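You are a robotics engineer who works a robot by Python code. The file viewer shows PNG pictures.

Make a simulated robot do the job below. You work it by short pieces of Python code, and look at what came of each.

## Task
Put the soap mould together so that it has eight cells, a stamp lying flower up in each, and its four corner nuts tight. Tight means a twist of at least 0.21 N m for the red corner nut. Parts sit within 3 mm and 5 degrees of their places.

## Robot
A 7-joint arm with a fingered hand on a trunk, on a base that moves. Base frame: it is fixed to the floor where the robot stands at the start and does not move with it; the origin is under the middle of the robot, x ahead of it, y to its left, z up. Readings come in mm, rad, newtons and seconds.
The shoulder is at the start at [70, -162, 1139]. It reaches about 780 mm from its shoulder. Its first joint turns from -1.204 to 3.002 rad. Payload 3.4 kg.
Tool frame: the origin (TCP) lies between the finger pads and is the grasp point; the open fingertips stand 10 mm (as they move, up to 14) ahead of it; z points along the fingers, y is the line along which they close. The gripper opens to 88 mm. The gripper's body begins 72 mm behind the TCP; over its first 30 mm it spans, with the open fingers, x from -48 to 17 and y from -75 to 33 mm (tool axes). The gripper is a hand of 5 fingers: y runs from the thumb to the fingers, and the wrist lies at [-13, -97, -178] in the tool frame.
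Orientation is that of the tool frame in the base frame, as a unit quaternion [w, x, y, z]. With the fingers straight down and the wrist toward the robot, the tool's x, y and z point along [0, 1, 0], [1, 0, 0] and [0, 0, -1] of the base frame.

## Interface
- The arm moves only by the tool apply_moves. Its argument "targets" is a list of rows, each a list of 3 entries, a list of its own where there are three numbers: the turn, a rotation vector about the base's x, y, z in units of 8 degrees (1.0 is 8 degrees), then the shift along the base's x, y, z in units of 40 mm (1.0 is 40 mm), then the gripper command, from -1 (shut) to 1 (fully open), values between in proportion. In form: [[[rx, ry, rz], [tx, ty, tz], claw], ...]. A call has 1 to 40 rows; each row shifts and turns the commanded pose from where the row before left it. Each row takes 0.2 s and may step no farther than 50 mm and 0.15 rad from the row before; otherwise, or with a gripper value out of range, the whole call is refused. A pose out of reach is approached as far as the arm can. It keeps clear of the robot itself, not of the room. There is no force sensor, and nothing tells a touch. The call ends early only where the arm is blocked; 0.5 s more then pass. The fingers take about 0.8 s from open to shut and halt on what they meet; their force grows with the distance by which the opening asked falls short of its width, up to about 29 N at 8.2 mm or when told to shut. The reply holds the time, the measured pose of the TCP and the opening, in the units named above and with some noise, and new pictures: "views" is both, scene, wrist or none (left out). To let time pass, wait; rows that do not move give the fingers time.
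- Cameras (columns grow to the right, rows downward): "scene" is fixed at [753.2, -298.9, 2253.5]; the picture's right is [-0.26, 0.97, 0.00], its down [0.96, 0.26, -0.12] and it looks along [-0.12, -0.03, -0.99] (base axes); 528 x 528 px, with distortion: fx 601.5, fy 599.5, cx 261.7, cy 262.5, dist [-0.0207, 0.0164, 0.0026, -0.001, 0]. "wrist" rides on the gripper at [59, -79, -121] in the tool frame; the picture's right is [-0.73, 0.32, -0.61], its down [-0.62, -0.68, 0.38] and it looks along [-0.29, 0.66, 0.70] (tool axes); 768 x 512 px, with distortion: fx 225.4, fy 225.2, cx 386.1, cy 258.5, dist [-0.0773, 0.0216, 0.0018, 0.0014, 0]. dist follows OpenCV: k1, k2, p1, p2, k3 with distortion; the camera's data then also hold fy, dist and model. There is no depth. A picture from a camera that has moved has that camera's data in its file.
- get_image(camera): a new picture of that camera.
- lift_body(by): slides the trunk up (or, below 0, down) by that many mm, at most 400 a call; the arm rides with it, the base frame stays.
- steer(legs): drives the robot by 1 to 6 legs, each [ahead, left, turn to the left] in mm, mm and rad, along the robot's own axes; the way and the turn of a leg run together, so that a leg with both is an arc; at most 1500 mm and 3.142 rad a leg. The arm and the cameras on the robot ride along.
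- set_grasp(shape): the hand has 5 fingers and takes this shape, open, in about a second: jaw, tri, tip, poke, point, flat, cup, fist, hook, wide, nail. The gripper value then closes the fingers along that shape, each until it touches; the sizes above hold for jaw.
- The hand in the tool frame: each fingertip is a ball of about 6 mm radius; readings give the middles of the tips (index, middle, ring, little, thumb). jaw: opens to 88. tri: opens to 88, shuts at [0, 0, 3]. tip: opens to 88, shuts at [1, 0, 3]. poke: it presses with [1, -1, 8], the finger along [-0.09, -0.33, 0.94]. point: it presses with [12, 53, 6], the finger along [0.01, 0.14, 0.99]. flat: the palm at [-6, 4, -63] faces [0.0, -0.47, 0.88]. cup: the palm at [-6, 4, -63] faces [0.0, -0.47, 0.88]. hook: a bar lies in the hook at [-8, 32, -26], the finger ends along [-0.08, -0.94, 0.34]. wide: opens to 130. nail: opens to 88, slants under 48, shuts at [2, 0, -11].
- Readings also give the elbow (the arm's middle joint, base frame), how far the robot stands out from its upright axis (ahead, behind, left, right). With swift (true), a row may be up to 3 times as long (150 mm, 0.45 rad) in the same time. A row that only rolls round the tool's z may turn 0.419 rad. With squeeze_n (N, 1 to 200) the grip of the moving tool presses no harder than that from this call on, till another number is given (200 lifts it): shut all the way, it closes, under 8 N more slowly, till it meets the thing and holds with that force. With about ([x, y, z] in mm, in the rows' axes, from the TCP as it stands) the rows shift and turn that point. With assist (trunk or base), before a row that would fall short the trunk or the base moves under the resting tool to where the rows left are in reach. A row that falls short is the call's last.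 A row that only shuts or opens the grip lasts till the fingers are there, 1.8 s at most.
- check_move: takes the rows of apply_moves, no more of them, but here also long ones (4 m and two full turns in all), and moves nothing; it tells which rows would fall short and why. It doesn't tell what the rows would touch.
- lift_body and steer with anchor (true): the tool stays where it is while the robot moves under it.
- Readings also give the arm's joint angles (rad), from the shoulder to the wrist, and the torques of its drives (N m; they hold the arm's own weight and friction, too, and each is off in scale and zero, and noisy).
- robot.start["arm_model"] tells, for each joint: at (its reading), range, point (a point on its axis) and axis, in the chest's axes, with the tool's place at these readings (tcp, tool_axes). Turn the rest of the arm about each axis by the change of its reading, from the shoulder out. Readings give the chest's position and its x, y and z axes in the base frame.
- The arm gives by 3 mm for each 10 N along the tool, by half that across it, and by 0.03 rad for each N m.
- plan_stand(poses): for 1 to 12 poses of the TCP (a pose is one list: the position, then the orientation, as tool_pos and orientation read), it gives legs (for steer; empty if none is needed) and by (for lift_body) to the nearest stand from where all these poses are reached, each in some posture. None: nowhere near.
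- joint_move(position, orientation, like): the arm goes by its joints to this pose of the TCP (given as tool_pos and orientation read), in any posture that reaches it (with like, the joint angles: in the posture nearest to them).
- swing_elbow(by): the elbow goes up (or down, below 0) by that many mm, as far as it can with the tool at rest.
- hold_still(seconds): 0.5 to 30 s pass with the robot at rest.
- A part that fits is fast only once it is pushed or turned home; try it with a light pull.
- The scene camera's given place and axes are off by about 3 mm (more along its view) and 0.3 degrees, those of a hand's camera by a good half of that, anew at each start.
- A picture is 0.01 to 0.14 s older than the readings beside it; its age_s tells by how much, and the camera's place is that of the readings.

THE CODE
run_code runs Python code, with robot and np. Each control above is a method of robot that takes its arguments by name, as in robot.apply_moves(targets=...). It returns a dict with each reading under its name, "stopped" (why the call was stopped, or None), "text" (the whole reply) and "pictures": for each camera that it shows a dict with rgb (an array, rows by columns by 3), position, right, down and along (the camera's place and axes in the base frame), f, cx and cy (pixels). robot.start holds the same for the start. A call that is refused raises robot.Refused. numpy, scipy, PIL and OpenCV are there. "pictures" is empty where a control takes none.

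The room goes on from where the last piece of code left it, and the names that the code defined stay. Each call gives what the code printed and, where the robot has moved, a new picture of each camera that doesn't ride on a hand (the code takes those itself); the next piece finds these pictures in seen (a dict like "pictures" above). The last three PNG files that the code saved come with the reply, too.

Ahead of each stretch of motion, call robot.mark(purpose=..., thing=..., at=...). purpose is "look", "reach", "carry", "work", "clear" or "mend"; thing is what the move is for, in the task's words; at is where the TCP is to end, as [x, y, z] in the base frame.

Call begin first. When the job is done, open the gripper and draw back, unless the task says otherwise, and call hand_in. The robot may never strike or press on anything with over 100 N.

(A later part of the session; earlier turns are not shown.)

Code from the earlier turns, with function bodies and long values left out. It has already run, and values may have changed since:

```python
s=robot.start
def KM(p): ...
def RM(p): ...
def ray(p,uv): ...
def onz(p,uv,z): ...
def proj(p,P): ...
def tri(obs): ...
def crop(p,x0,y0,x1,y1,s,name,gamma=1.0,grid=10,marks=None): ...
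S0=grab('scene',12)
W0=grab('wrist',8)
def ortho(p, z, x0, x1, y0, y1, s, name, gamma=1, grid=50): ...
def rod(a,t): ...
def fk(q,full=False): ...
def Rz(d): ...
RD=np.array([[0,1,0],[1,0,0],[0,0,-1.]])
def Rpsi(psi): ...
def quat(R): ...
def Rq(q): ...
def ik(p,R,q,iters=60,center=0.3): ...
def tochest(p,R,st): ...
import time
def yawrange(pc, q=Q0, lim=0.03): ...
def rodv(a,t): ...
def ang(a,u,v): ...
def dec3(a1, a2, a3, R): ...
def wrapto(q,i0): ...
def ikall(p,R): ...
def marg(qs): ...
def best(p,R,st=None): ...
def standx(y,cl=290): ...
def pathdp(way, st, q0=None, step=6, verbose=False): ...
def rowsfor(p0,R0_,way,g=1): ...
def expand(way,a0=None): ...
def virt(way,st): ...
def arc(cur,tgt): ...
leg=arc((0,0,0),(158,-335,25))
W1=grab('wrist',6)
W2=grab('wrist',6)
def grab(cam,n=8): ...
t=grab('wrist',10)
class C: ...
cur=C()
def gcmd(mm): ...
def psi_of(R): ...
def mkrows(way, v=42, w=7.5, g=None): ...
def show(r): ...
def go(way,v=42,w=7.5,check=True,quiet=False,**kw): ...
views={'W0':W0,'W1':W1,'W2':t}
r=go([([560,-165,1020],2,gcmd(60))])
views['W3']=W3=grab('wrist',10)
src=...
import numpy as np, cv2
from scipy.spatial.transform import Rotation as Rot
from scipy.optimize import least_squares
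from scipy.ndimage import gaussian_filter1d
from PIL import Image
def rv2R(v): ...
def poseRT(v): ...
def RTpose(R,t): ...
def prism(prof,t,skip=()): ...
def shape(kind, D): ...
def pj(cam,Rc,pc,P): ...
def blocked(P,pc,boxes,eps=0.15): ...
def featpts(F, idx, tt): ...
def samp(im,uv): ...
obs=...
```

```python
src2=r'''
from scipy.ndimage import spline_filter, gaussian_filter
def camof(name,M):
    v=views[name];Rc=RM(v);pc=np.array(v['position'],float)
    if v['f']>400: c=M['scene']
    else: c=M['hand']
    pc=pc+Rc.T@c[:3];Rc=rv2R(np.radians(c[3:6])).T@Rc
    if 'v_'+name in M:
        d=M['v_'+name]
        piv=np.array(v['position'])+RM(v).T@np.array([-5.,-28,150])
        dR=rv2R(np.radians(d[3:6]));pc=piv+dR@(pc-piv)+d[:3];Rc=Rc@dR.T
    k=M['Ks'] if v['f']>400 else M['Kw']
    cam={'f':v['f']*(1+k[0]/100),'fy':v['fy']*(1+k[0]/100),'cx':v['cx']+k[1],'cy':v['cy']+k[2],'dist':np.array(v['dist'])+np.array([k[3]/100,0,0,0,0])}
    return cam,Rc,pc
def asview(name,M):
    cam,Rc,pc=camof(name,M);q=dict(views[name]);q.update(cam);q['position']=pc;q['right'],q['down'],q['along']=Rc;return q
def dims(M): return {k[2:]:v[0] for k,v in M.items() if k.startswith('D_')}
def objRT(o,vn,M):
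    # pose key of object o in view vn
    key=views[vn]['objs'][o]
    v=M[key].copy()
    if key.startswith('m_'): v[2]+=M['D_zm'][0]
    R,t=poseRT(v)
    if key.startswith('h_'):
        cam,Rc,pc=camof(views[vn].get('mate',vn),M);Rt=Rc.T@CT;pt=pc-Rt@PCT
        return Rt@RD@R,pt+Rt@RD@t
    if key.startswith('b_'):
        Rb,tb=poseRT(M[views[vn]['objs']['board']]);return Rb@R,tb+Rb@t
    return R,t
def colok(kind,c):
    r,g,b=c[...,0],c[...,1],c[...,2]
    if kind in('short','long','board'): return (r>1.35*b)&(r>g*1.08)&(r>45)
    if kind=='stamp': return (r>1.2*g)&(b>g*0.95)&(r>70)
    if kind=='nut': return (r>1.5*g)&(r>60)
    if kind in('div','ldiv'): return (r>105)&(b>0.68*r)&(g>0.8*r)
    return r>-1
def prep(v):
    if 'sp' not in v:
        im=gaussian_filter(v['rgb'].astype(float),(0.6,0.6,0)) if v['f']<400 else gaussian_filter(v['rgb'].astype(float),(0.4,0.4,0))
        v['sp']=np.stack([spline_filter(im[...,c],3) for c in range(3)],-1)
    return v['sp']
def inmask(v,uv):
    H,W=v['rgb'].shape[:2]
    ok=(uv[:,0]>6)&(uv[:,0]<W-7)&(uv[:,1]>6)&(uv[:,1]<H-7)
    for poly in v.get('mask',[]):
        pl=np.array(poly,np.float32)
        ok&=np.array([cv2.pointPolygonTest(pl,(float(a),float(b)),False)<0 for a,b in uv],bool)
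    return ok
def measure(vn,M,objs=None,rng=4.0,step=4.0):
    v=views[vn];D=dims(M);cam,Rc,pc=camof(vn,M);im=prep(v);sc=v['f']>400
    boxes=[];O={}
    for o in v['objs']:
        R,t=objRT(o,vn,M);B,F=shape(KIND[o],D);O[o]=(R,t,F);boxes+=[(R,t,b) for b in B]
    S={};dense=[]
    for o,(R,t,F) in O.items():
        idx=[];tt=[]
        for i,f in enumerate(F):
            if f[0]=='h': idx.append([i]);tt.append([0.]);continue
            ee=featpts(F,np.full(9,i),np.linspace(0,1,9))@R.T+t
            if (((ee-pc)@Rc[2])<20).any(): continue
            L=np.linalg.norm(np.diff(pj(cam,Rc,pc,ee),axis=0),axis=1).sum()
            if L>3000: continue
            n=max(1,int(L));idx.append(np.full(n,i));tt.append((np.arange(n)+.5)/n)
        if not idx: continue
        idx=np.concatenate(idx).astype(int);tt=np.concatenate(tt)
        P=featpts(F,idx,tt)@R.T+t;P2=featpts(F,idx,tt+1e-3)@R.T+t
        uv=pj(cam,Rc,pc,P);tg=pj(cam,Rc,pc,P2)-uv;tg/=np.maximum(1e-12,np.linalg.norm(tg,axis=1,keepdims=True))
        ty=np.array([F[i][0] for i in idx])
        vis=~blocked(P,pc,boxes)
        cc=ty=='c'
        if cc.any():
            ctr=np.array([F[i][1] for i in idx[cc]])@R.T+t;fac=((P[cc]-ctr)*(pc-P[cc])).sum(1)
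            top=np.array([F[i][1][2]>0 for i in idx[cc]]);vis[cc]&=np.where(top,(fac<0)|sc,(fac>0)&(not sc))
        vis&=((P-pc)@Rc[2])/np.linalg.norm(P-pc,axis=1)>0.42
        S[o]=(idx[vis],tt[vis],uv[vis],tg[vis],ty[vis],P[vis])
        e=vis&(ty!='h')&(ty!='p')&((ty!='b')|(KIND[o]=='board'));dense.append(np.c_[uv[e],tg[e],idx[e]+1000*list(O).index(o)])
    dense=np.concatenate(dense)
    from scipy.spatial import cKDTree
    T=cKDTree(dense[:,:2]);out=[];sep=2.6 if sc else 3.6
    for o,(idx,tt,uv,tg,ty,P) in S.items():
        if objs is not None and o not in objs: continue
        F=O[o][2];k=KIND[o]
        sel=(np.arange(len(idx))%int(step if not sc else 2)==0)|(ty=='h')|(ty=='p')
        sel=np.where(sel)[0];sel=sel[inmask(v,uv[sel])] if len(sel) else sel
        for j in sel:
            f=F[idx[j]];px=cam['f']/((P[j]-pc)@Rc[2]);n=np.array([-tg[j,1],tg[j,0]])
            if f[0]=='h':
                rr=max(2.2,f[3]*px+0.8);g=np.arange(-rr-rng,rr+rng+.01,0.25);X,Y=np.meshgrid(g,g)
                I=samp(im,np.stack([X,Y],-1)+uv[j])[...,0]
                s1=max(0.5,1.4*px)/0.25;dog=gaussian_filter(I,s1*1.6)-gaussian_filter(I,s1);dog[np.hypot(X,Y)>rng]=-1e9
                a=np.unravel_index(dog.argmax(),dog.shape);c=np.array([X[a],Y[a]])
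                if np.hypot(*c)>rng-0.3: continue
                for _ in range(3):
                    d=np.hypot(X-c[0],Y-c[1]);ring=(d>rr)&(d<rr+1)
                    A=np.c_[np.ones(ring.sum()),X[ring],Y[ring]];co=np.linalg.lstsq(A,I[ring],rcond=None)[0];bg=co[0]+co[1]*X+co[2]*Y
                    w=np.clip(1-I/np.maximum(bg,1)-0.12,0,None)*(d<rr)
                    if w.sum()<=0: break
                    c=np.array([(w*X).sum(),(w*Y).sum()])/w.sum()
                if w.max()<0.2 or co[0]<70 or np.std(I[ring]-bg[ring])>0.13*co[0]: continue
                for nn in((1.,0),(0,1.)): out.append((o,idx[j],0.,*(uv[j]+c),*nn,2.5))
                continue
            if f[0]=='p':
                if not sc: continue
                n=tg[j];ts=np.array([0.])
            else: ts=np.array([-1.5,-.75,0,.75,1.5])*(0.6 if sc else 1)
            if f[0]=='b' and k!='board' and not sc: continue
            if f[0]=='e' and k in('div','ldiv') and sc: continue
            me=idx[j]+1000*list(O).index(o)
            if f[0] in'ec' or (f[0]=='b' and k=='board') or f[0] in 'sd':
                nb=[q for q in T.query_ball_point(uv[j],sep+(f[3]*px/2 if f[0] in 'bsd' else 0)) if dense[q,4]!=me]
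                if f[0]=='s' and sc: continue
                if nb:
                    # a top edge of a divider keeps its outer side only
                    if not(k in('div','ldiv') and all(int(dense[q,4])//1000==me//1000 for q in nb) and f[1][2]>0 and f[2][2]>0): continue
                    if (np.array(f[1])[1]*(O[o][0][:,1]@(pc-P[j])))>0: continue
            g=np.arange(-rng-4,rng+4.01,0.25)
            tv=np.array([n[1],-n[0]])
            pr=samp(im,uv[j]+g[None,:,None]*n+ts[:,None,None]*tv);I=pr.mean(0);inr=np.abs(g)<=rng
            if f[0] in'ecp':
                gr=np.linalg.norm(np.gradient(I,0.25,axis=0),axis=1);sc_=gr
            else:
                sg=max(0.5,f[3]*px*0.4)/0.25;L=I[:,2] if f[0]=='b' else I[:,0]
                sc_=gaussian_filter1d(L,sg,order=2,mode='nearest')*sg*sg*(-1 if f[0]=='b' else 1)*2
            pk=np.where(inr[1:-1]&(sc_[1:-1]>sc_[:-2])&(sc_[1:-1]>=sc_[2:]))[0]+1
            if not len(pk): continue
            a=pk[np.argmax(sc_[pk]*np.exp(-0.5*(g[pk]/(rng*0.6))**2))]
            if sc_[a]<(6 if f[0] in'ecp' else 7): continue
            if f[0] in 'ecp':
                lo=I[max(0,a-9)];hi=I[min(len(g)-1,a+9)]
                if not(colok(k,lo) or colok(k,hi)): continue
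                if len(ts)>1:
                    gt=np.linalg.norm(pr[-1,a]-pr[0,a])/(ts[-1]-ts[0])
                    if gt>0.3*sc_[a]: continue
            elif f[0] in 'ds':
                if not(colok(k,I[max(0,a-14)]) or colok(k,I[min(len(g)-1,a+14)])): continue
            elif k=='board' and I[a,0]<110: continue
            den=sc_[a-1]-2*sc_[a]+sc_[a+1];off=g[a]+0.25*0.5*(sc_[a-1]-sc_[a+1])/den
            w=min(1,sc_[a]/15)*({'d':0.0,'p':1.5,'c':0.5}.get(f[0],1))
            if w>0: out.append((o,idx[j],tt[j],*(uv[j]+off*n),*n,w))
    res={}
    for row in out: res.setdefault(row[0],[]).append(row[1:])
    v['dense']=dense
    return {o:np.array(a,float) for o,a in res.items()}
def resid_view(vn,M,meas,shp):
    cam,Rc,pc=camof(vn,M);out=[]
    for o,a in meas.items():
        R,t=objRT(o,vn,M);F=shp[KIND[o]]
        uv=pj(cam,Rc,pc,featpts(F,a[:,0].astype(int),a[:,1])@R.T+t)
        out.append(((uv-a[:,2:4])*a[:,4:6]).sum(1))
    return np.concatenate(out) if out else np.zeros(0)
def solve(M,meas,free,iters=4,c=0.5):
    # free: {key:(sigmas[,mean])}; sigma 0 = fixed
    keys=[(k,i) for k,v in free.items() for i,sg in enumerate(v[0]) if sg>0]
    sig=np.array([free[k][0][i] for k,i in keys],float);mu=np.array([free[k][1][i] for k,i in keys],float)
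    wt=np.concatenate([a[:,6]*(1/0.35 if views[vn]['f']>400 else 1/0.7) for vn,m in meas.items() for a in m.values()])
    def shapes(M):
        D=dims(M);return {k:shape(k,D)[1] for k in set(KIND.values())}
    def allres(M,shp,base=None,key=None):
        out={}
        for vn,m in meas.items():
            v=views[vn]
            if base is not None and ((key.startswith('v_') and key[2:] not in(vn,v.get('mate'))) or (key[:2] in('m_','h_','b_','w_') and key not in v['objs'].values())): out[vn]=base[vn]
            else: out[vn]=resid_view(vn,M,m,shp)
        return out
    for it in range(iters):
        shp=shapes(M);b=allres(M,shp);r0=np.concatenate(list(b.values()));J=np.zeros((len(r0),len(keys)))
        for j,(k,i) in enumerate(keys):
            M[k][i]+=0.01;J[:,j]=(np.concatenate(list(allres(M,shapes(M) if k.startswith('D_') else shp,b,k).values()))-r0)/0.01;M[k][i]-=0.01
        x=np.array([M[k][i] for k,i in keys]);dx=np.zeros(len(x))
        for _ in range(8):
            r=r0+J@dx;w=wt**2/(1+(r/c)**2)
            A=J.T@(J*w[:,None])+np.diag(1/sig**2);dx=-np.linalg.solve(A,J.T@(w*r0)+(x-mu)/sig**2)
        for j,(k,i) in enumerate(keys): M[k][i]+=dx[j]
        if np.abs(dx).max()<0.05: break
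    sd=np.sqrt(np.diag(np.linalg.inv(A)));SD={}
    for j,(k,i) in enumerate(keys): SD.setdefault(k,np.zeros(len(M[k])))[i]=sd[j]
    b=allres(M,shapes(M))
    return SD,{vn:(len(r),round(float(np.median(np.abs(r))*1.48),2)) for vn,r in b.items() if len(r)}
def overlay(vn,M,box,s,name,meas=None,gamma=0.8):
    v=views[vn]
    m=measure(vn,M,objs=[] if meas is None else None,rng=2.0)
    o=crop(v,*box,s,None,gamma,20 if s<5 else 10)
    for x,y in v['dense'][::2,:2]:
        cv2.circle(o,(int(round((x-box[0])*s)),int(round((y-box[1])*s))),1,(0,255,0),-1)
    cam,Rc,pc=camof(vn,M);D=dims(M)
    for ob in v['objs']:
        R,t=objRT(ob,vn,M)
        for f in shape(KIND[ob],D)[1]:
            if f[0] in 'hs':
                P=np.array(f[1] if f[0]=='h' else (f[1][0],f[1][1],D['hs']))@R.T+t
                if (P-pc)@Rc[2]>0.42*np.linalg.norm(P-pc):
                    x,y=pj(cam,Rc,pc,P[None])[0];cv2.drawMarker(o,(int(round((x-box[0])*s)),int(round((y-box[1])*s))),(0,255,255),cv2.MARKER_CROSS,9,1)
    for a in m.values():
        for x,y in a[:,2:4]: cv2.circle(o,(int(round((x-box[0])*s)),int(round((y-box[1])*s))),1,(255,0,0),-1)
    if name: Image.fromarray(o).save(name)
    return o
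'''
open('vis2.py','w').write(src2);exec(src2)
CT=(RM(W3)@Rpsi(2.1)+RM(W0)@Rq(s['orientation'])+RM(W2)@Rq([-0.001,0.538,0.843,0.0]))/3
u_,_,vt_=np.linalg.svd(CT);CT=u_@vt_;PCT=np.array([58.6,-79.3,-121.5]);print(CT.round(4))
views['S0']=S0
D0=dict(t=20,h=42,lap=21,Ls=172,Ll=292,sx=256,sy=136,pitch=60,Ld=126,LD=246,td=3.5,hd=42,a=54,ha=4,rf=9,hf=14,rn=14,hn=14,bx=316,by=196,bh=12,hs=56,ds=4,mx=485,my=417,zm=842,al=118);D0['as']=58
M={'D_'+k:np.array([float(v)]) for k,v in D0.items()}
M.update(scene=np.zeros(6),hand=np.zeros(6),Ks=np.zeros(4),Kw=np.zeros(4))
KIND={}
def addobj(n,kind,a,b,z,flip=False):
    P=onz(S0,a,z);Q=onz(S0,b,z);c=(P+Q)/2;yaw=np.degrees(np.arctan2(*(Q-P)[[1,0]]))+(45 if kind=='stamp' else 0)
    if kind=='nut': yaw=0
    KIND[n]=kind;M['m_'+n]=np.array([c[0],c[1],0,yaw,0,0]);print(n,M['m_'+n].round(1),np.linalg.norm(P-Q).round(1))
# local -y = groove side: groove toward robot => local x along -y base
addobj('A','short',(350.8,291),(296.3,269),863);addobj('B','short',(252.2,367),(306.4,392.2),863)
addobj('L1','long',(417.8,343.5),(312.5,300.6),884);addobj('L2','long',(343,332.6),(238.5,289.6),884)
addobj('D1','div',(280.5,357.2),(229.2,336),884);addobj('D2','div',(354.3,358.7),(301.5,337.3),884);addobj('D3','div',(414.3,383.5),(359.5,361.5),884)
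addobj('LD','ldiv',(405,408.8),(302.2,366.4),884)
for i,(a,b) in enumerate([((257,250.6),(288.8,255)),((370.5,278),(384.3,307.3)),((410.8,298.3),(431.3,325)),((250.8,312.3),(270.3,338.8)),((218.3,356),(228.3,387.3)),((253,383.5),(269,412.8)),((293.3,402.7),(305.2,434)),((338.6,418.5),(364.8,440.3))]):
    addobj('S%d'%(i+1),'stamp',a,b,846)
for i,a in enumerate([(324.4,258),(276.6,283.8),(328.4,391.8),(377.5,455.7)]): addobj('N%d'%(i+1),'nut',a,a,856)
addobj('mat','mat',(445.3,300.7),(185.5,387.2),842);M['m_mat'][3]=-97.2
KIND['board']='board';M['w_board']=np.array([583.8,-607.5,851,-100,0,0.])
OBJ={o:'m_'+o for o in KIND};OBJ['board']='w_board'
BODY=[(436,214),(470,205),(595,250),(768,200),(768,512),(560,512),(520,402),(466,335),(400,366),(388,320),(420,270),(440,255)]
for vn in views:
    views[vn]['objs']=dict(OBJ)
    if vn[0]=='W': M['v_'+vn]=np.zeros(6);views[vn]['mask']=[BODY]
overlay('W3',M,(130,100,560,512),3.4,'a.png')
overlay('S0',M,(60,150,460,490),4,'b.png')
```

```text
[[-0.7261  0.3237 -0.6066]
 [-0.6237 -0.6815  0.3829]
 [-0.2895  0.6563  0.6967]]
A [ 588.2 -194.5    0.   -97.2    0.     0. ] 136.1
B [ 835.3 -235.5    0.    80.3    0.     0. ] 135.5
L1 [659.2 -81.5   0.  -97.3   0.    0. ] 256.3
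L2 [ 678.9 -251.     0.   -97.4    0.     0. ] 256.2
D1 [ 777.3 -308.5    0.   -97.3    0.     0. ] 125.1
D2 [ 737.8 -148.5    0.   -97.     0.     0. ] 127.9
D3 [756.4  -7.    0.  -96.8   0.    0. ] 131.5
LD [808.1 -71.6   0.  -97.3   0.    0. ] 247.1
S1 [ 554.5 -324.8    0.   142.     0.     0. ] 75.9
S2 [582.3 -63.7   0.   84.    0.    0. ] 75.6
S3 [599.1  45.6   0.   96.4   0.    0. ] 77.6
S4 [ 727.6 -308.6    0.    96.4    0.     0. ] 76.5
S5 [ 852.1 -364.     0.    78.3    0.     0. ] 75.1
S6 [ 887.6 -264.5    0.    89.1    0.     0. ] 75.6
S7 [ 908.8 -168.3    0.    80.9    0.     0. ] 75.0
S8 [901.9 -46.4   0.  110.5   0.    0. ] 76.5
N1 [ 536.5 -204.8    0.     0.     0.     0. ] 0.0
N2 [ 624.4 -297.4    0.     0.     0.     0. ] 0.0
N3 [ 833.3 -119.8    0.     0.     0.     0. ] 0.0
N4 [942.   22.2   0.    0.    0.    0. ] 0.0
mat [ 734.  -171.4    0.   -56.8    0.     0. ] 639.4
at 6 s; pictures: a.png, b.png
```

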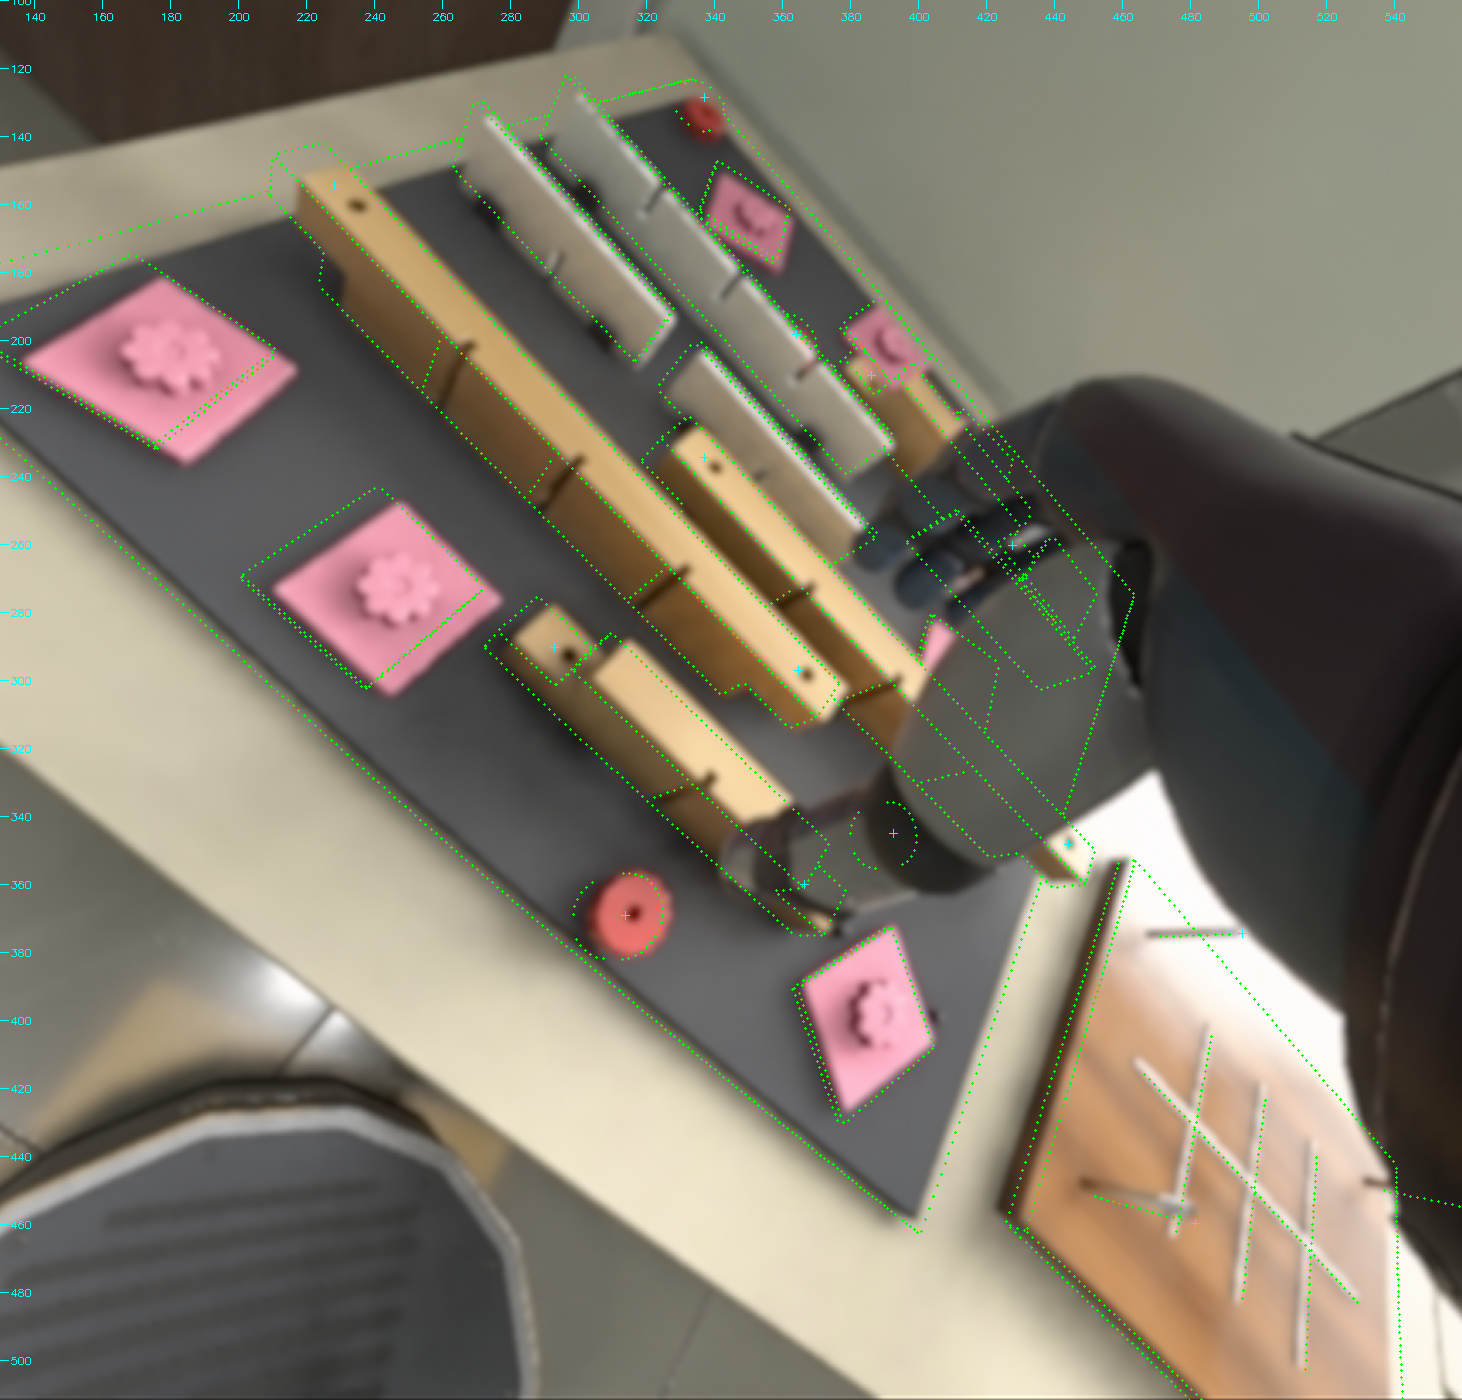

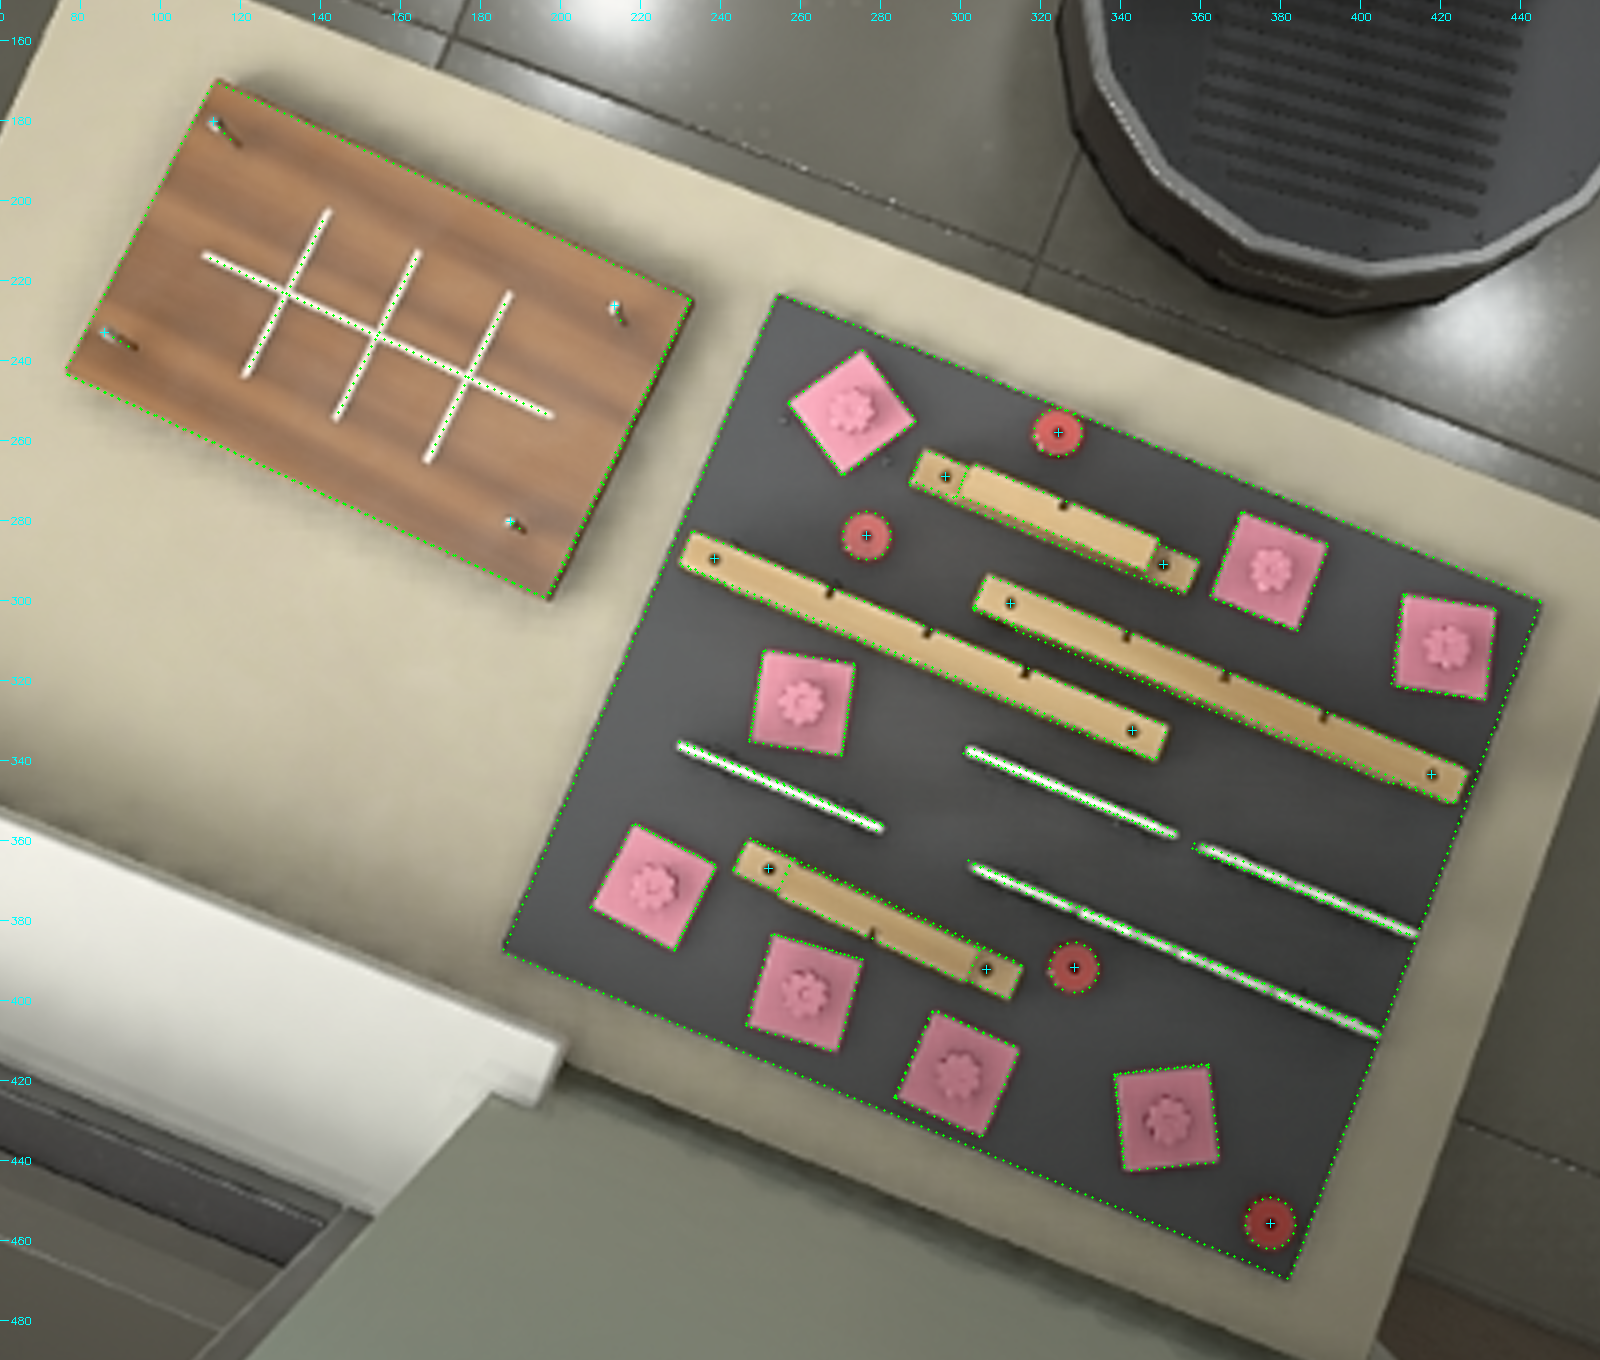

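```python
M0={k:v.copy() for k,v in M.items()}
Z6=np.zeros(6)
def mkfree(vns,dimsfree=(),objs=True,K=False,cams=True):
    fr={}
    if cams:
        fr['scene']=([3,3,6,.3,.3,.3],Z6);fr['hand']=([1.7,1.7,1.7,.2,.2,.2],Z6)
    if K: fr['Ks']=([1,2,2,1],np.zeros(4));fr['Kw']=([1,2,2,1],np.zeros(4))
    for vn in vns:
        if 'v_'+vn in M: fr['v_'+vn]=([.7,.7,.7,.12,.12,.12],Z6)
        if objs:
            for o,k in views[vn]['objs'].items():
                if k[0]=='m': fr[k]=([20,20,0,0 if KIND[o]=='nut' else 5,0,0],M[k].copy())
                elif k[0]=='w': fr[k]=([20,20,20,5,0,0],M[k].copy())
    for d in dimsfree: fr['D_'+d]=([5.],M['D_'+d].copy())
    return fr
def manual(vn,items):
    # items: (obj, local point, uv)
    return items
# first a point fit from clicked points
clicks={'W3':[('A',(-68,0,21),(297,292.7)),('L1',(-128,0,42),(235,160)),('L1',(128,0,42),(367,298.2)),('L2',(-128,0,42),(340,237.3)),('L2',(128,0,42),(444.6,347.7)),('N1',(0,0,14),(316.2,368.3)),('board',(-60,0,0),(480,429)),('board',(0,0,0),(497.7,448)),('board',(60,0,0),(514,465.5)),('S2',(0,0,14),(247.3,272.5)),('S3',(0,0,14),(180.5,204)),('B',(68,0,21),(387,213.3))],
'W2':[('A',(-68,0,21),(333,324)),('L1',(-128,0,42),(324.5,240)),('L2',(-128,0,42),(368,298)),('L2',(128,0,42),(416.5,397.7)),('N1',(0,0,14),(328,374)),('N2',(0,0,14),(380,381)),('board',(-60,0,0),(430,483)),('N4',(0,0,14),(388,225.5))]}
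def f(x):
    M['scene'][:]=x[:6];M['hand'][:]=x[6:12];M['D_zm'][0]=x[12];M['w_board'][2]=x[13];M['Kw'][0]=x[14];out=[]
    sv=asview('S0',M)
    for o,k in OBJ.items():
        z0=M0[k][2]+(M0['D_zm'][0] if k[0]=='m' else 0);z1=M[k][2]+(M['D_zm'][0] if k[0]=='m' else 0)
        M[k][:2]=onz(sv,proj(S0,[*M0[k][:2],z0]),z1)[:2];M[k][3]=M0[k][3]-0*x[5]
    for vn,it in clicks.items():
        q=asview(vn,M)
        for o,P,uv in it:
            R,t=objRT(o,vn,M);out+=list(proj(q,R@np.array(P)+t)-uv)
    return np.r_[out,x[:6]/[3,3,6,.3,.3,.3],x[6:12]/[1.7,1.7,1.7,.2,.2,.2],x[14]/0.5]
so=least_squares(f,np.r_[np.zeros(12),842,851,0]);print(so.x.round(2),so.fun.round(1))
VN=['S0','W0','W1','W2','W3']
t0=time.time()
for rng in(4,3,2.5):
    me={vn:measure(vn,M,rng=rng if vn[0]=='W' else 2) for vn in VN}
    SD,st=solve(M,me,mkfree(VN,[d for d in D0 if d not in('rf','hf','hs','ds','ha')],K=True),iters=2,c=1.0 if rng>3 else 0.5);print(st,time.time()-t0)
print({k[2:]:(round(v[0],1),round(SD[k][0],1)) for k,v in M.items() if k[:2]=='D_' and k in SD})
for k in M:
    if k[:2]!='D_' and k in SD: print(k,M[k].round(2),SD[k].round(2))
overlay('W3',M,(130,100,560,512),3.4,'a.png',1)
```

```text
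[-1.9000e-01  3.2000e-01  5.0300e+00 -2.0000e-02 -2.3000e-01  0.0000e+00
 -7.2000e-01  3.8000e-01 -1.4300e+00 -1.4000e-01 -1.3000e-01  3.0000e-02
  8.3501e+02  8.4479e+02 -3.3000e-01] [ 0.2 -0.1 -0.8  1.  -0.4  0.4 -0.4  0.6 -0.9  0.4  1.4  0.2  0.5  0.4
 -0.1 -0.4 -0.1 -0.5 -0.5 -1.3 -0.3 -1.7  0.2 -0.3 -0.1  0.3 -0.2  0.7
 -0.4  0.6 -0.6  0.4  1.   0.5  0.5  0.4 -0.3 -0.2  1.4  0.3 -0.1  0.1
  0.8 -0.1 -0.8  0.  -0.4  0.2 -0.8 -0.7 -0.6  0.2 -0.7]
{'S0': (1090, 0.11), 'W0': (131, 0.45), 'W1': (368, 0.44), 'W2': (331, 0.43), 'W3': (659, 0.35)} 6.8843994140625
{'S0': (1093, 0.09), 'W0': (135, 0.26), 'W1': (305, 0.29), 'W2': (324, 0.23), 'W3': (566, 0.22)} 12.960018157958984
{'S0': (1101, 0.08), 'W0': (139, 0.26), 'W1': (295, 0.27), 'W2': (290, 0.23), 'W3': (606, 0.17)} 21.537322282791138
{'t': (np.float64(21.0), np.float64(0.1)), 'h': (np.float64(50.1), np.float64(0.3)), 'lap': (np.float64(26.5), np.float64(0.5)), 'Ls': (np.float64(172.8), np.float64(0.7)), 'Ll': (np.float64(293.0), np.float64(1.0)), 'sx': (np.float64(256.7), np.float64(0.8)), 'sy': (np.float64(135.9), np.float64(0.5)), 'pitch': (np.float64(60.1), np.float64(0.2)), 'Ld': (np.float64(128.4), np.float64(0.7)), 'LD': (np.float64(244.9), np.float64(1.0)), 'td': (np.float64(8.4), np.float64(0.5)), 'hd': (np.float64(47.6), np.float64(0.4)), 'a': (np.float64(57.8), np.float64(0.3)), 'rn': (np.float64(13.5), np.float64(0.2)), 'hn': (np.float64(18.0), np.float64(0.9)), 'bx': (np.float64(317.0), np.float64(1.2)), 'by': (np.float64(196.0), np.float64(0.7)), 'bh': (np.float64(1.6), np.float64(5.0)), 'mx': (np.float64(491.4), np.float64(1.5)), 'my': (np.float64(421.5), np.float64(1.3)), 'zm': (np.float64(826.1), np.float64(2.1)), 'al': (np.float64(117.2), np.float64(0.9)), 'as': (np.float64(56.9), np.float64(0.5))}
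scene [-2.26  1.59  0.44 -0.05 -0.16 -0.05] [2.51 2.55 5.48 0.13 0.12 0.14]
hand [-0.51 -0.14 -0.51 -0.11  0.05 -0.11] [1.44 1.34 1.48 0.13 0.14 0.11]
Ks [0.31 0.46 0.42 0.2 ] [0.46 1.44 1.44 0.66]
Kw [-0.27  0.7  -0.63 -0.03] [0.28 0.59 0.52 0.09]
m_A [ 591.17 -200.72    0.    -97.37    0.      0.  ] [1.41 1.41 0.   0.19 0.   0.  ]
m_B [ 838.85 -241.27    0.     80.45    0.      0.  ] [1.65 1.61 0.   0.2  0.   0.  ]
m_L1 [662.2  -87.48   0.   -97.22   0.     0.  ] [1.42 1.41 0.   0.15 0.   0.  ]
m_L2 [ 682.14 -257.16    0.    -97.3     0.      0.  ] [1.48 1.47 0.   0.15 0.   0.  ]
m_D1 [ 780.56 -314.82    0.    -97.3     0.      0.  ] [1.61 1.67 0.   0.27 0.   0.  ]
m_D2 [ 740.79 -154.54    0.    -97.28    0.      0.  ] [1.49 1.49 0.   0.27 0.   0.  ]
m_D3 [759.11 -11.67   0.   -97.27   0.     0.  ] [1.53 1.59 0.   0.26 0.   0.  ]
m_LD [811.09 -76.21   0.   -97.29   0.     0.  ] [1.57 1.56 0.   0.17 0.   0.  ]
m_S1 [ 559.41 -331.64    0.    140.99    0.      0.  ] [1.55 1.56 0.   0.78 0.   0.  ]
m_S2 [585.62 -71.28   0.    83.68   0.     0.  ] [1.45 1.4  0.   0.65 0.   0.  ]
m_S3 [602.72  40.3    0.    96.17   0.     0.  ] [1.51 1.48 0.   0.64 0.   0.  ]
m_S4 [ 732.77 -317.13    0.     95.64    0.      0.  ] [19.9   2.87  0.    4.67  0.    0.  ]
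m_S5 [ 854.14 -368.17    0.     77.83    0.      0.  ] [1.81 1.79 0.   0.89 0.   0.  ]
m_S6 [ 889.42 -272.26    0.     88.81    0.      0.  ] [1.79 1.72 0.   0.84 0.   0.  ]
m_S7 [ 910.29 -174.61    0.     80.99    0.      0.  ] [1.78 1.69 0.   0.77 0.   0.  ]
m_S8 [904.86 -53.51   0.   110.63   0.     0.  ] [1.77 1.7  0.   0.85 0.   0.  ]
m_N1 [ 538.59 -210.73    0.      0.      0.      0.  ] [1.44 1.42 0.   0.   0.   0.  ]
m_N2 [ 627.23 -303.96    0.      0.      0.      0.  ] [1.52 1.53 0.   0.   0.   0.  ]
m_N3 [ 836.69 -125.28    0.      0.      0.      0.  ] [1.65 1.58 0.   0.   0.   0.  ]
m_N4 [945.96  17.58   0.     0.     0.     0.  ] [1.85 1.79 0.   0.   0.   0.  ]
m_mat [ 737.17 -177.23    0.    -97.33    0.      0.  ] [1.52 1.49 0.   0.15 0.   0.  ]
w_board [ 586.58 -614.85  844.05 -100.16    0.      0.  ] [1.89 2.09 2.09 0.16 0.   0.  ]
v_W0 [ 0.11 -0.14 -0.22 -0.1   0.08  0.06] [0.62 0.62 0.61 0.09 0.09 0.08]
v_W1 [ 0.21 -0.16  0.78 -0.1  -0.09 -0.06] [0.55 0.56 0.51 0.08 0.09 0.07]
v_W2 [-0.24  0.24 -0.26  0.07  0.01 -0.04] [0.57 0.58 0.53 0.08 0.09 0.07]
v_W3 [-0.19  0.15 -0.28  0.1   0.    0.04] [0.56 0.57 0.54 0.07 0.08 0.07]
at 6 s; pictures: a.png
```

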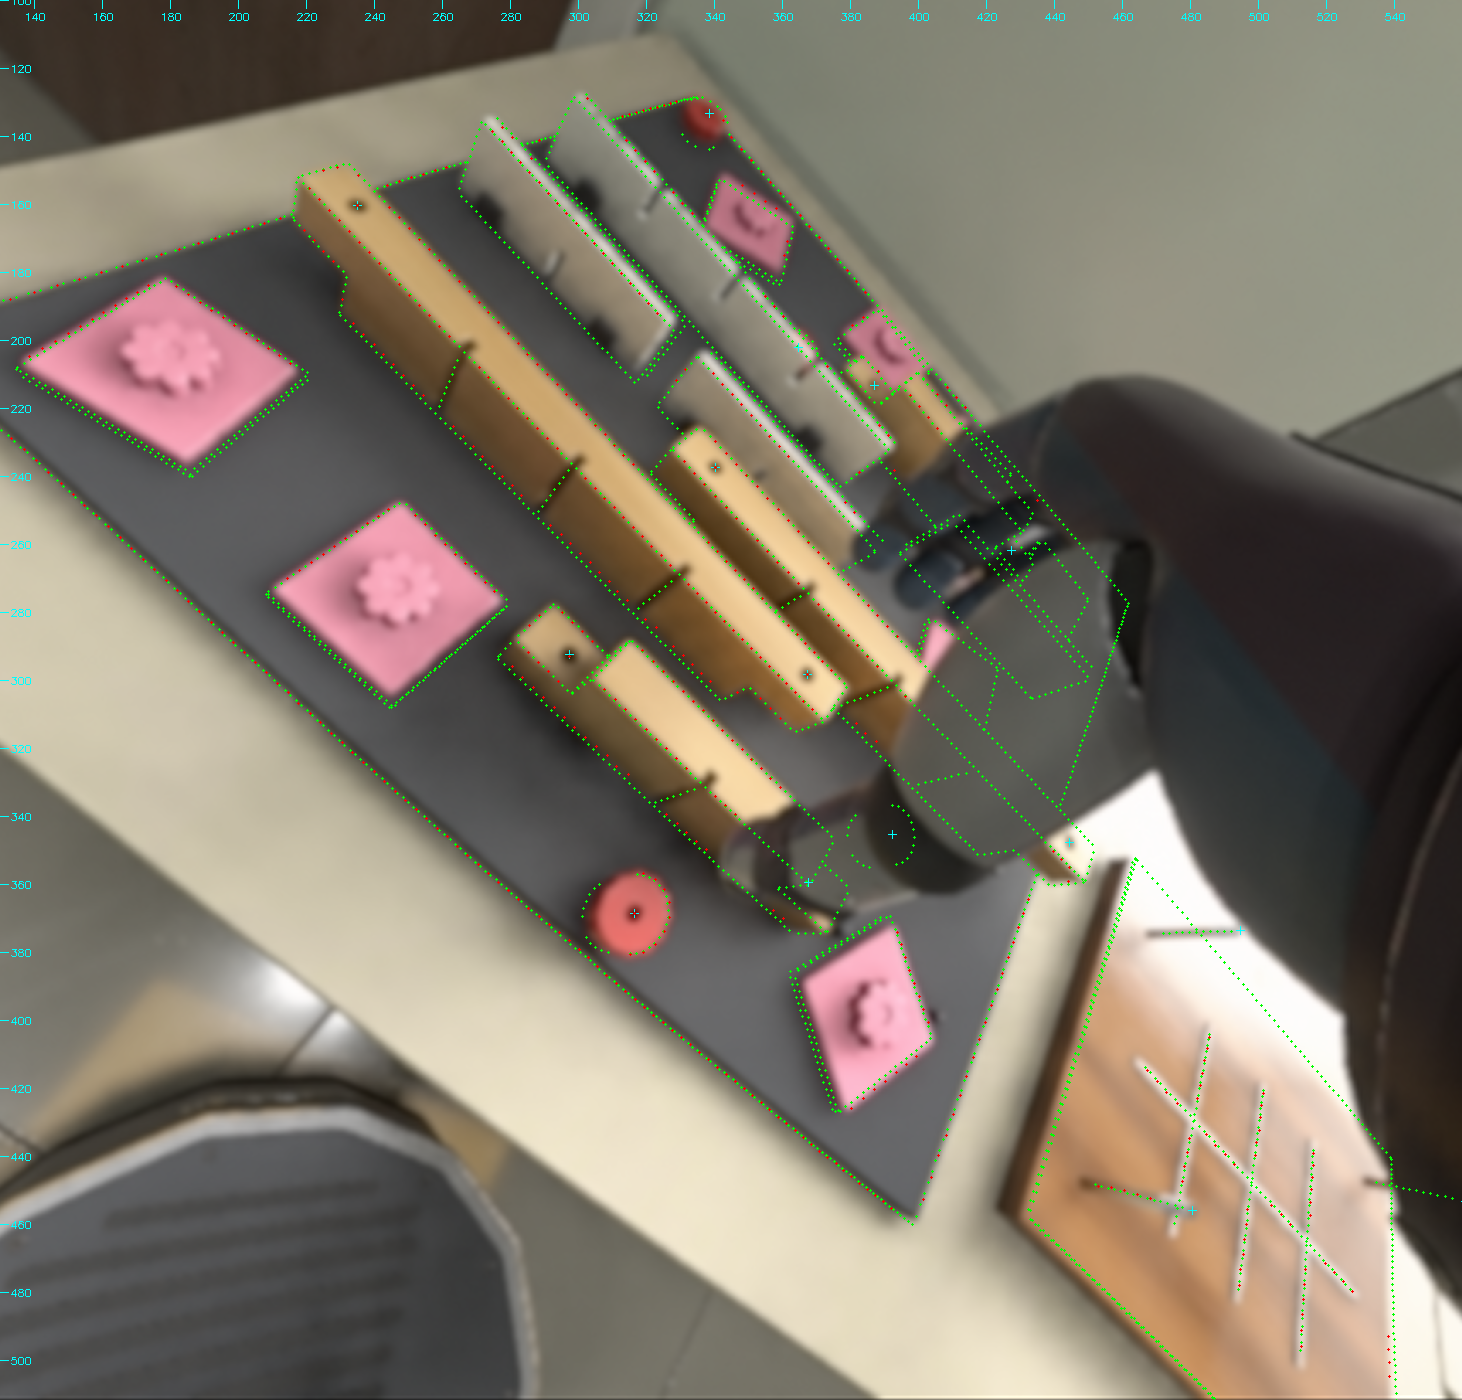

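```python
src=src.replace("return [(-a,a,-a,a,0,h),(-r,r,-r,r,0,D['hf'])],prism([(-a,0),(a,0),(a,h),(-a,h)],2*a)",
 "return [(-a,a,-a,a,0,h),(-r,r,-r,r,0,D['hf'])],[('e',(-a,-a,h),(a,-a,h),0),('e',(a,-a,h),(a,a,h),0),('e',(a,a,h),(-a,a,h),0),('e',(-a,a,h),(-a,-a,h),0)]")
exec(src)
GAM=1.0
def prep(v):
    if v.get('gam')!=GAM:
        im=255*(np.clip(v['rgb'].astype(float),0,255)/255)**GAM
        im=gaussian_filter(im,(0.6,0.6,0)) if v['f']<400 else gaussian_filter(im,(0.4,0.4,0))
        v['sp']=np.stack([spline_filter(im[...,c],3) for c in range(3)],-1);v['gam']=GAM
    return v['sp']
def colok(kind,c):
    c=255*(np.clip(c,0,255)/255)**(1/GAM)
    r,g,b=c[...,0],c[...,1],c[...,2]
    if kind in('short','long','board'): return (r>1.35*b)&(r>g*1.08)&(r>45)
    if kind=='stamp': return (r>1.2*g)&(b>g*0.95)&(r>70)
    if kind=='nut': return (r>1.5*g)&(r>60)
    if kind in('div','ldiv'): return (r>105)&(b>0.68*r)&(g>0.8*r)
    return r>-1
for vn in VN: views[vn]['objs'].pop('mat',None)
OBJ.pop('mat',None)
for k,v in dict(a=54,td=4,bh=14,zm=829,h=47,hd=47,lap=23.5,hn=14).items(): M['D_'+k][0]=v
M1={k:v.copy() for k,v in M.items()}
def pr(M,SD,all=False):
    print(' '.join('%s=%.2f(%.1f)'%(k[2:],v[0],SD[k][0]) for k,v in M.items() if k[:2]=='D_' and k in SD))
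    for k in M:
        if k[:2]!='D_' and k in SD and (all or k[0] not in 'm'): print('  ',k,M[k].round(2),SD[k].round(2))
for GAM in(2.0,1.0):
    M={k:v.copy() for k,v in M1.items()}
    for rng in(3,2.5,2):
        me={vn:measure(vn,M,rng=rng if vn[0]=='W' else 1.5) for vn in VN}
        SD,st=solve(M,me,mkfree(VN,[d for d in D0 if d not in('rf','hf','hs','ds','td','mx','my')],K=False if 0 else True),iters=2)
    print(GAM,st);pr(M,SD)
overlay('W3',M,(190,110,410,390),5,'a.png',1)
```

```text
2.0 {'S0': (873, 0.08), 'W0': (72, 0.11), 'W1': (228, 0.15), 'W2': (237, 0.13), 'W3': (460, 0.11)}
t=19.78(0.1) h=44.41(2.0) lap=20.60(2.0) Ls=171.89(0.8) Ll=291.60(1.2) sx=256.08(0.9) sy=135.45(0.6) pitch=60.00(0.3) Ld=127.34(0.7) LD=243.94(1.1) hd=42.61(2.0) a=52.72(0.2) ha=3.38(2.0) rn=13.01(0.2) hn=11.73(2.0) bx=316.85(1.5) by=195.52(0.8) bh=1.34(5.0) zm=831.37(2.7) al=116.63(1.5) as=56.80(0.5)
   scene [-0.72 -0.99  1.19 -0.19 -0.31  0.05] [2.65 2.63 5.52 0.16 0.16 0.15]
   hand [-0.28  0.42 -0.48 -0.19  0.03  0.01] [1.47 1.39 1.5  0.14 0.15 0.12]
   Ks [ 0.5  -0.36  0.41  0.38] [0.48 1.6  1.64 0.81]
   Kw [ 0.14  0.48 -0.46  0.03] [0.34 0.65 0.61 0.12]
   w_board [ 586.81 -614.6   843.1  -100.26    0.      0.  ] [1.96 2.31 2.21 0.16 0.   0.  ]
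   v_W0 [-0.21 -0.17  0.07 -0.06  0.03 -0.02] [0.64 0.63 0.63 0.09 0.1  0.1 ]
   v_W1 [ 0.27 -0.57  0.81 -0.09 -0.03 -0.03] [0.56 0.54 0.54 0.08 0.09 0.07]
   v_W2 [-0.1   0.16 -0.33  0.05  0.08 -0.02] [0.58 0.55 0.56 0.08 0.09 0.07]
   v_W3 [ 0.09  0.63 -0.55  0.05 -0.06  0.03] [0.57 0.57 0.56 0.07 0.09 0.07]
1.0 {'S0': (887, 0.09), 'W0': (77, 0.29), 'W1': (239, 0.27), 'W2': (257, 0.27), 'W3': (510, 0.19)}
t=21.09(0.2) h=45.58(0.5) lap=21.93(0.6) Ls=172.85(0.9) Ll=292.96(1.2) sx=256.68(1.0) sy=135.94(0.6) pitch=60.17(0.3) Ld=128.16(0.7) LD=244.70(1.1) hd=44.71(0.5) a=53.62(0.2) ha=5.03(0.5) rn=13.44(0.2) hn=12.87(1.0) bx=317.45(1.5) by=196.08(0.8) bh=3.35(5.0) zm=828.99(2.2) al=117.00(0.9) as=56.98(0.5)
   scene [-0.55 -0.53  0.23 -0.22 -0.38 -0.01] [2.68 2.66 5.53 0.16 0.16 0.15]
   hand [-0.05  0.48 -0.31 -0.19  0.1  -0.07] [1.47 1.4  1.5  0.14 0.15 0.12]
   Ks [ 0.42 -0.37  0.93  0.23] [0.49 1.6  1.64 0.82]
   Kw [ 0.23  0.83 -0.81  0.04] [0.36 0.69 0.64 0.13]
   w_board [ 587.42 -616.73  842.27 -100.21    0.      0.  ] [2.   2.36 2.2  0.16 0.   0.  ]
   v_W0 [-0.12 -0.14  0.03 -0.07  0.03 -0.  ] [0.64 0.64 0.64 0.1  0.1  0.1 ]
   v_W1 [ 0.35 -0.39  0.67 -0.12 -0.02 -0.06] [0.57 0.56 0.56 0.08 0.09 0.08]
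   v_W2 [-0.14  0.13 -0.28  0.03  0.1  -0.03] [0.59 0.57 0.58 0.08 0.09 0.08]
   v_W3 [-0.07  0.43 -0.43  0.06 -0.11  0.05] [0.58 0.58 0.57 0.08 0.09 0.08]
at 6 s; pictures: a.png
```

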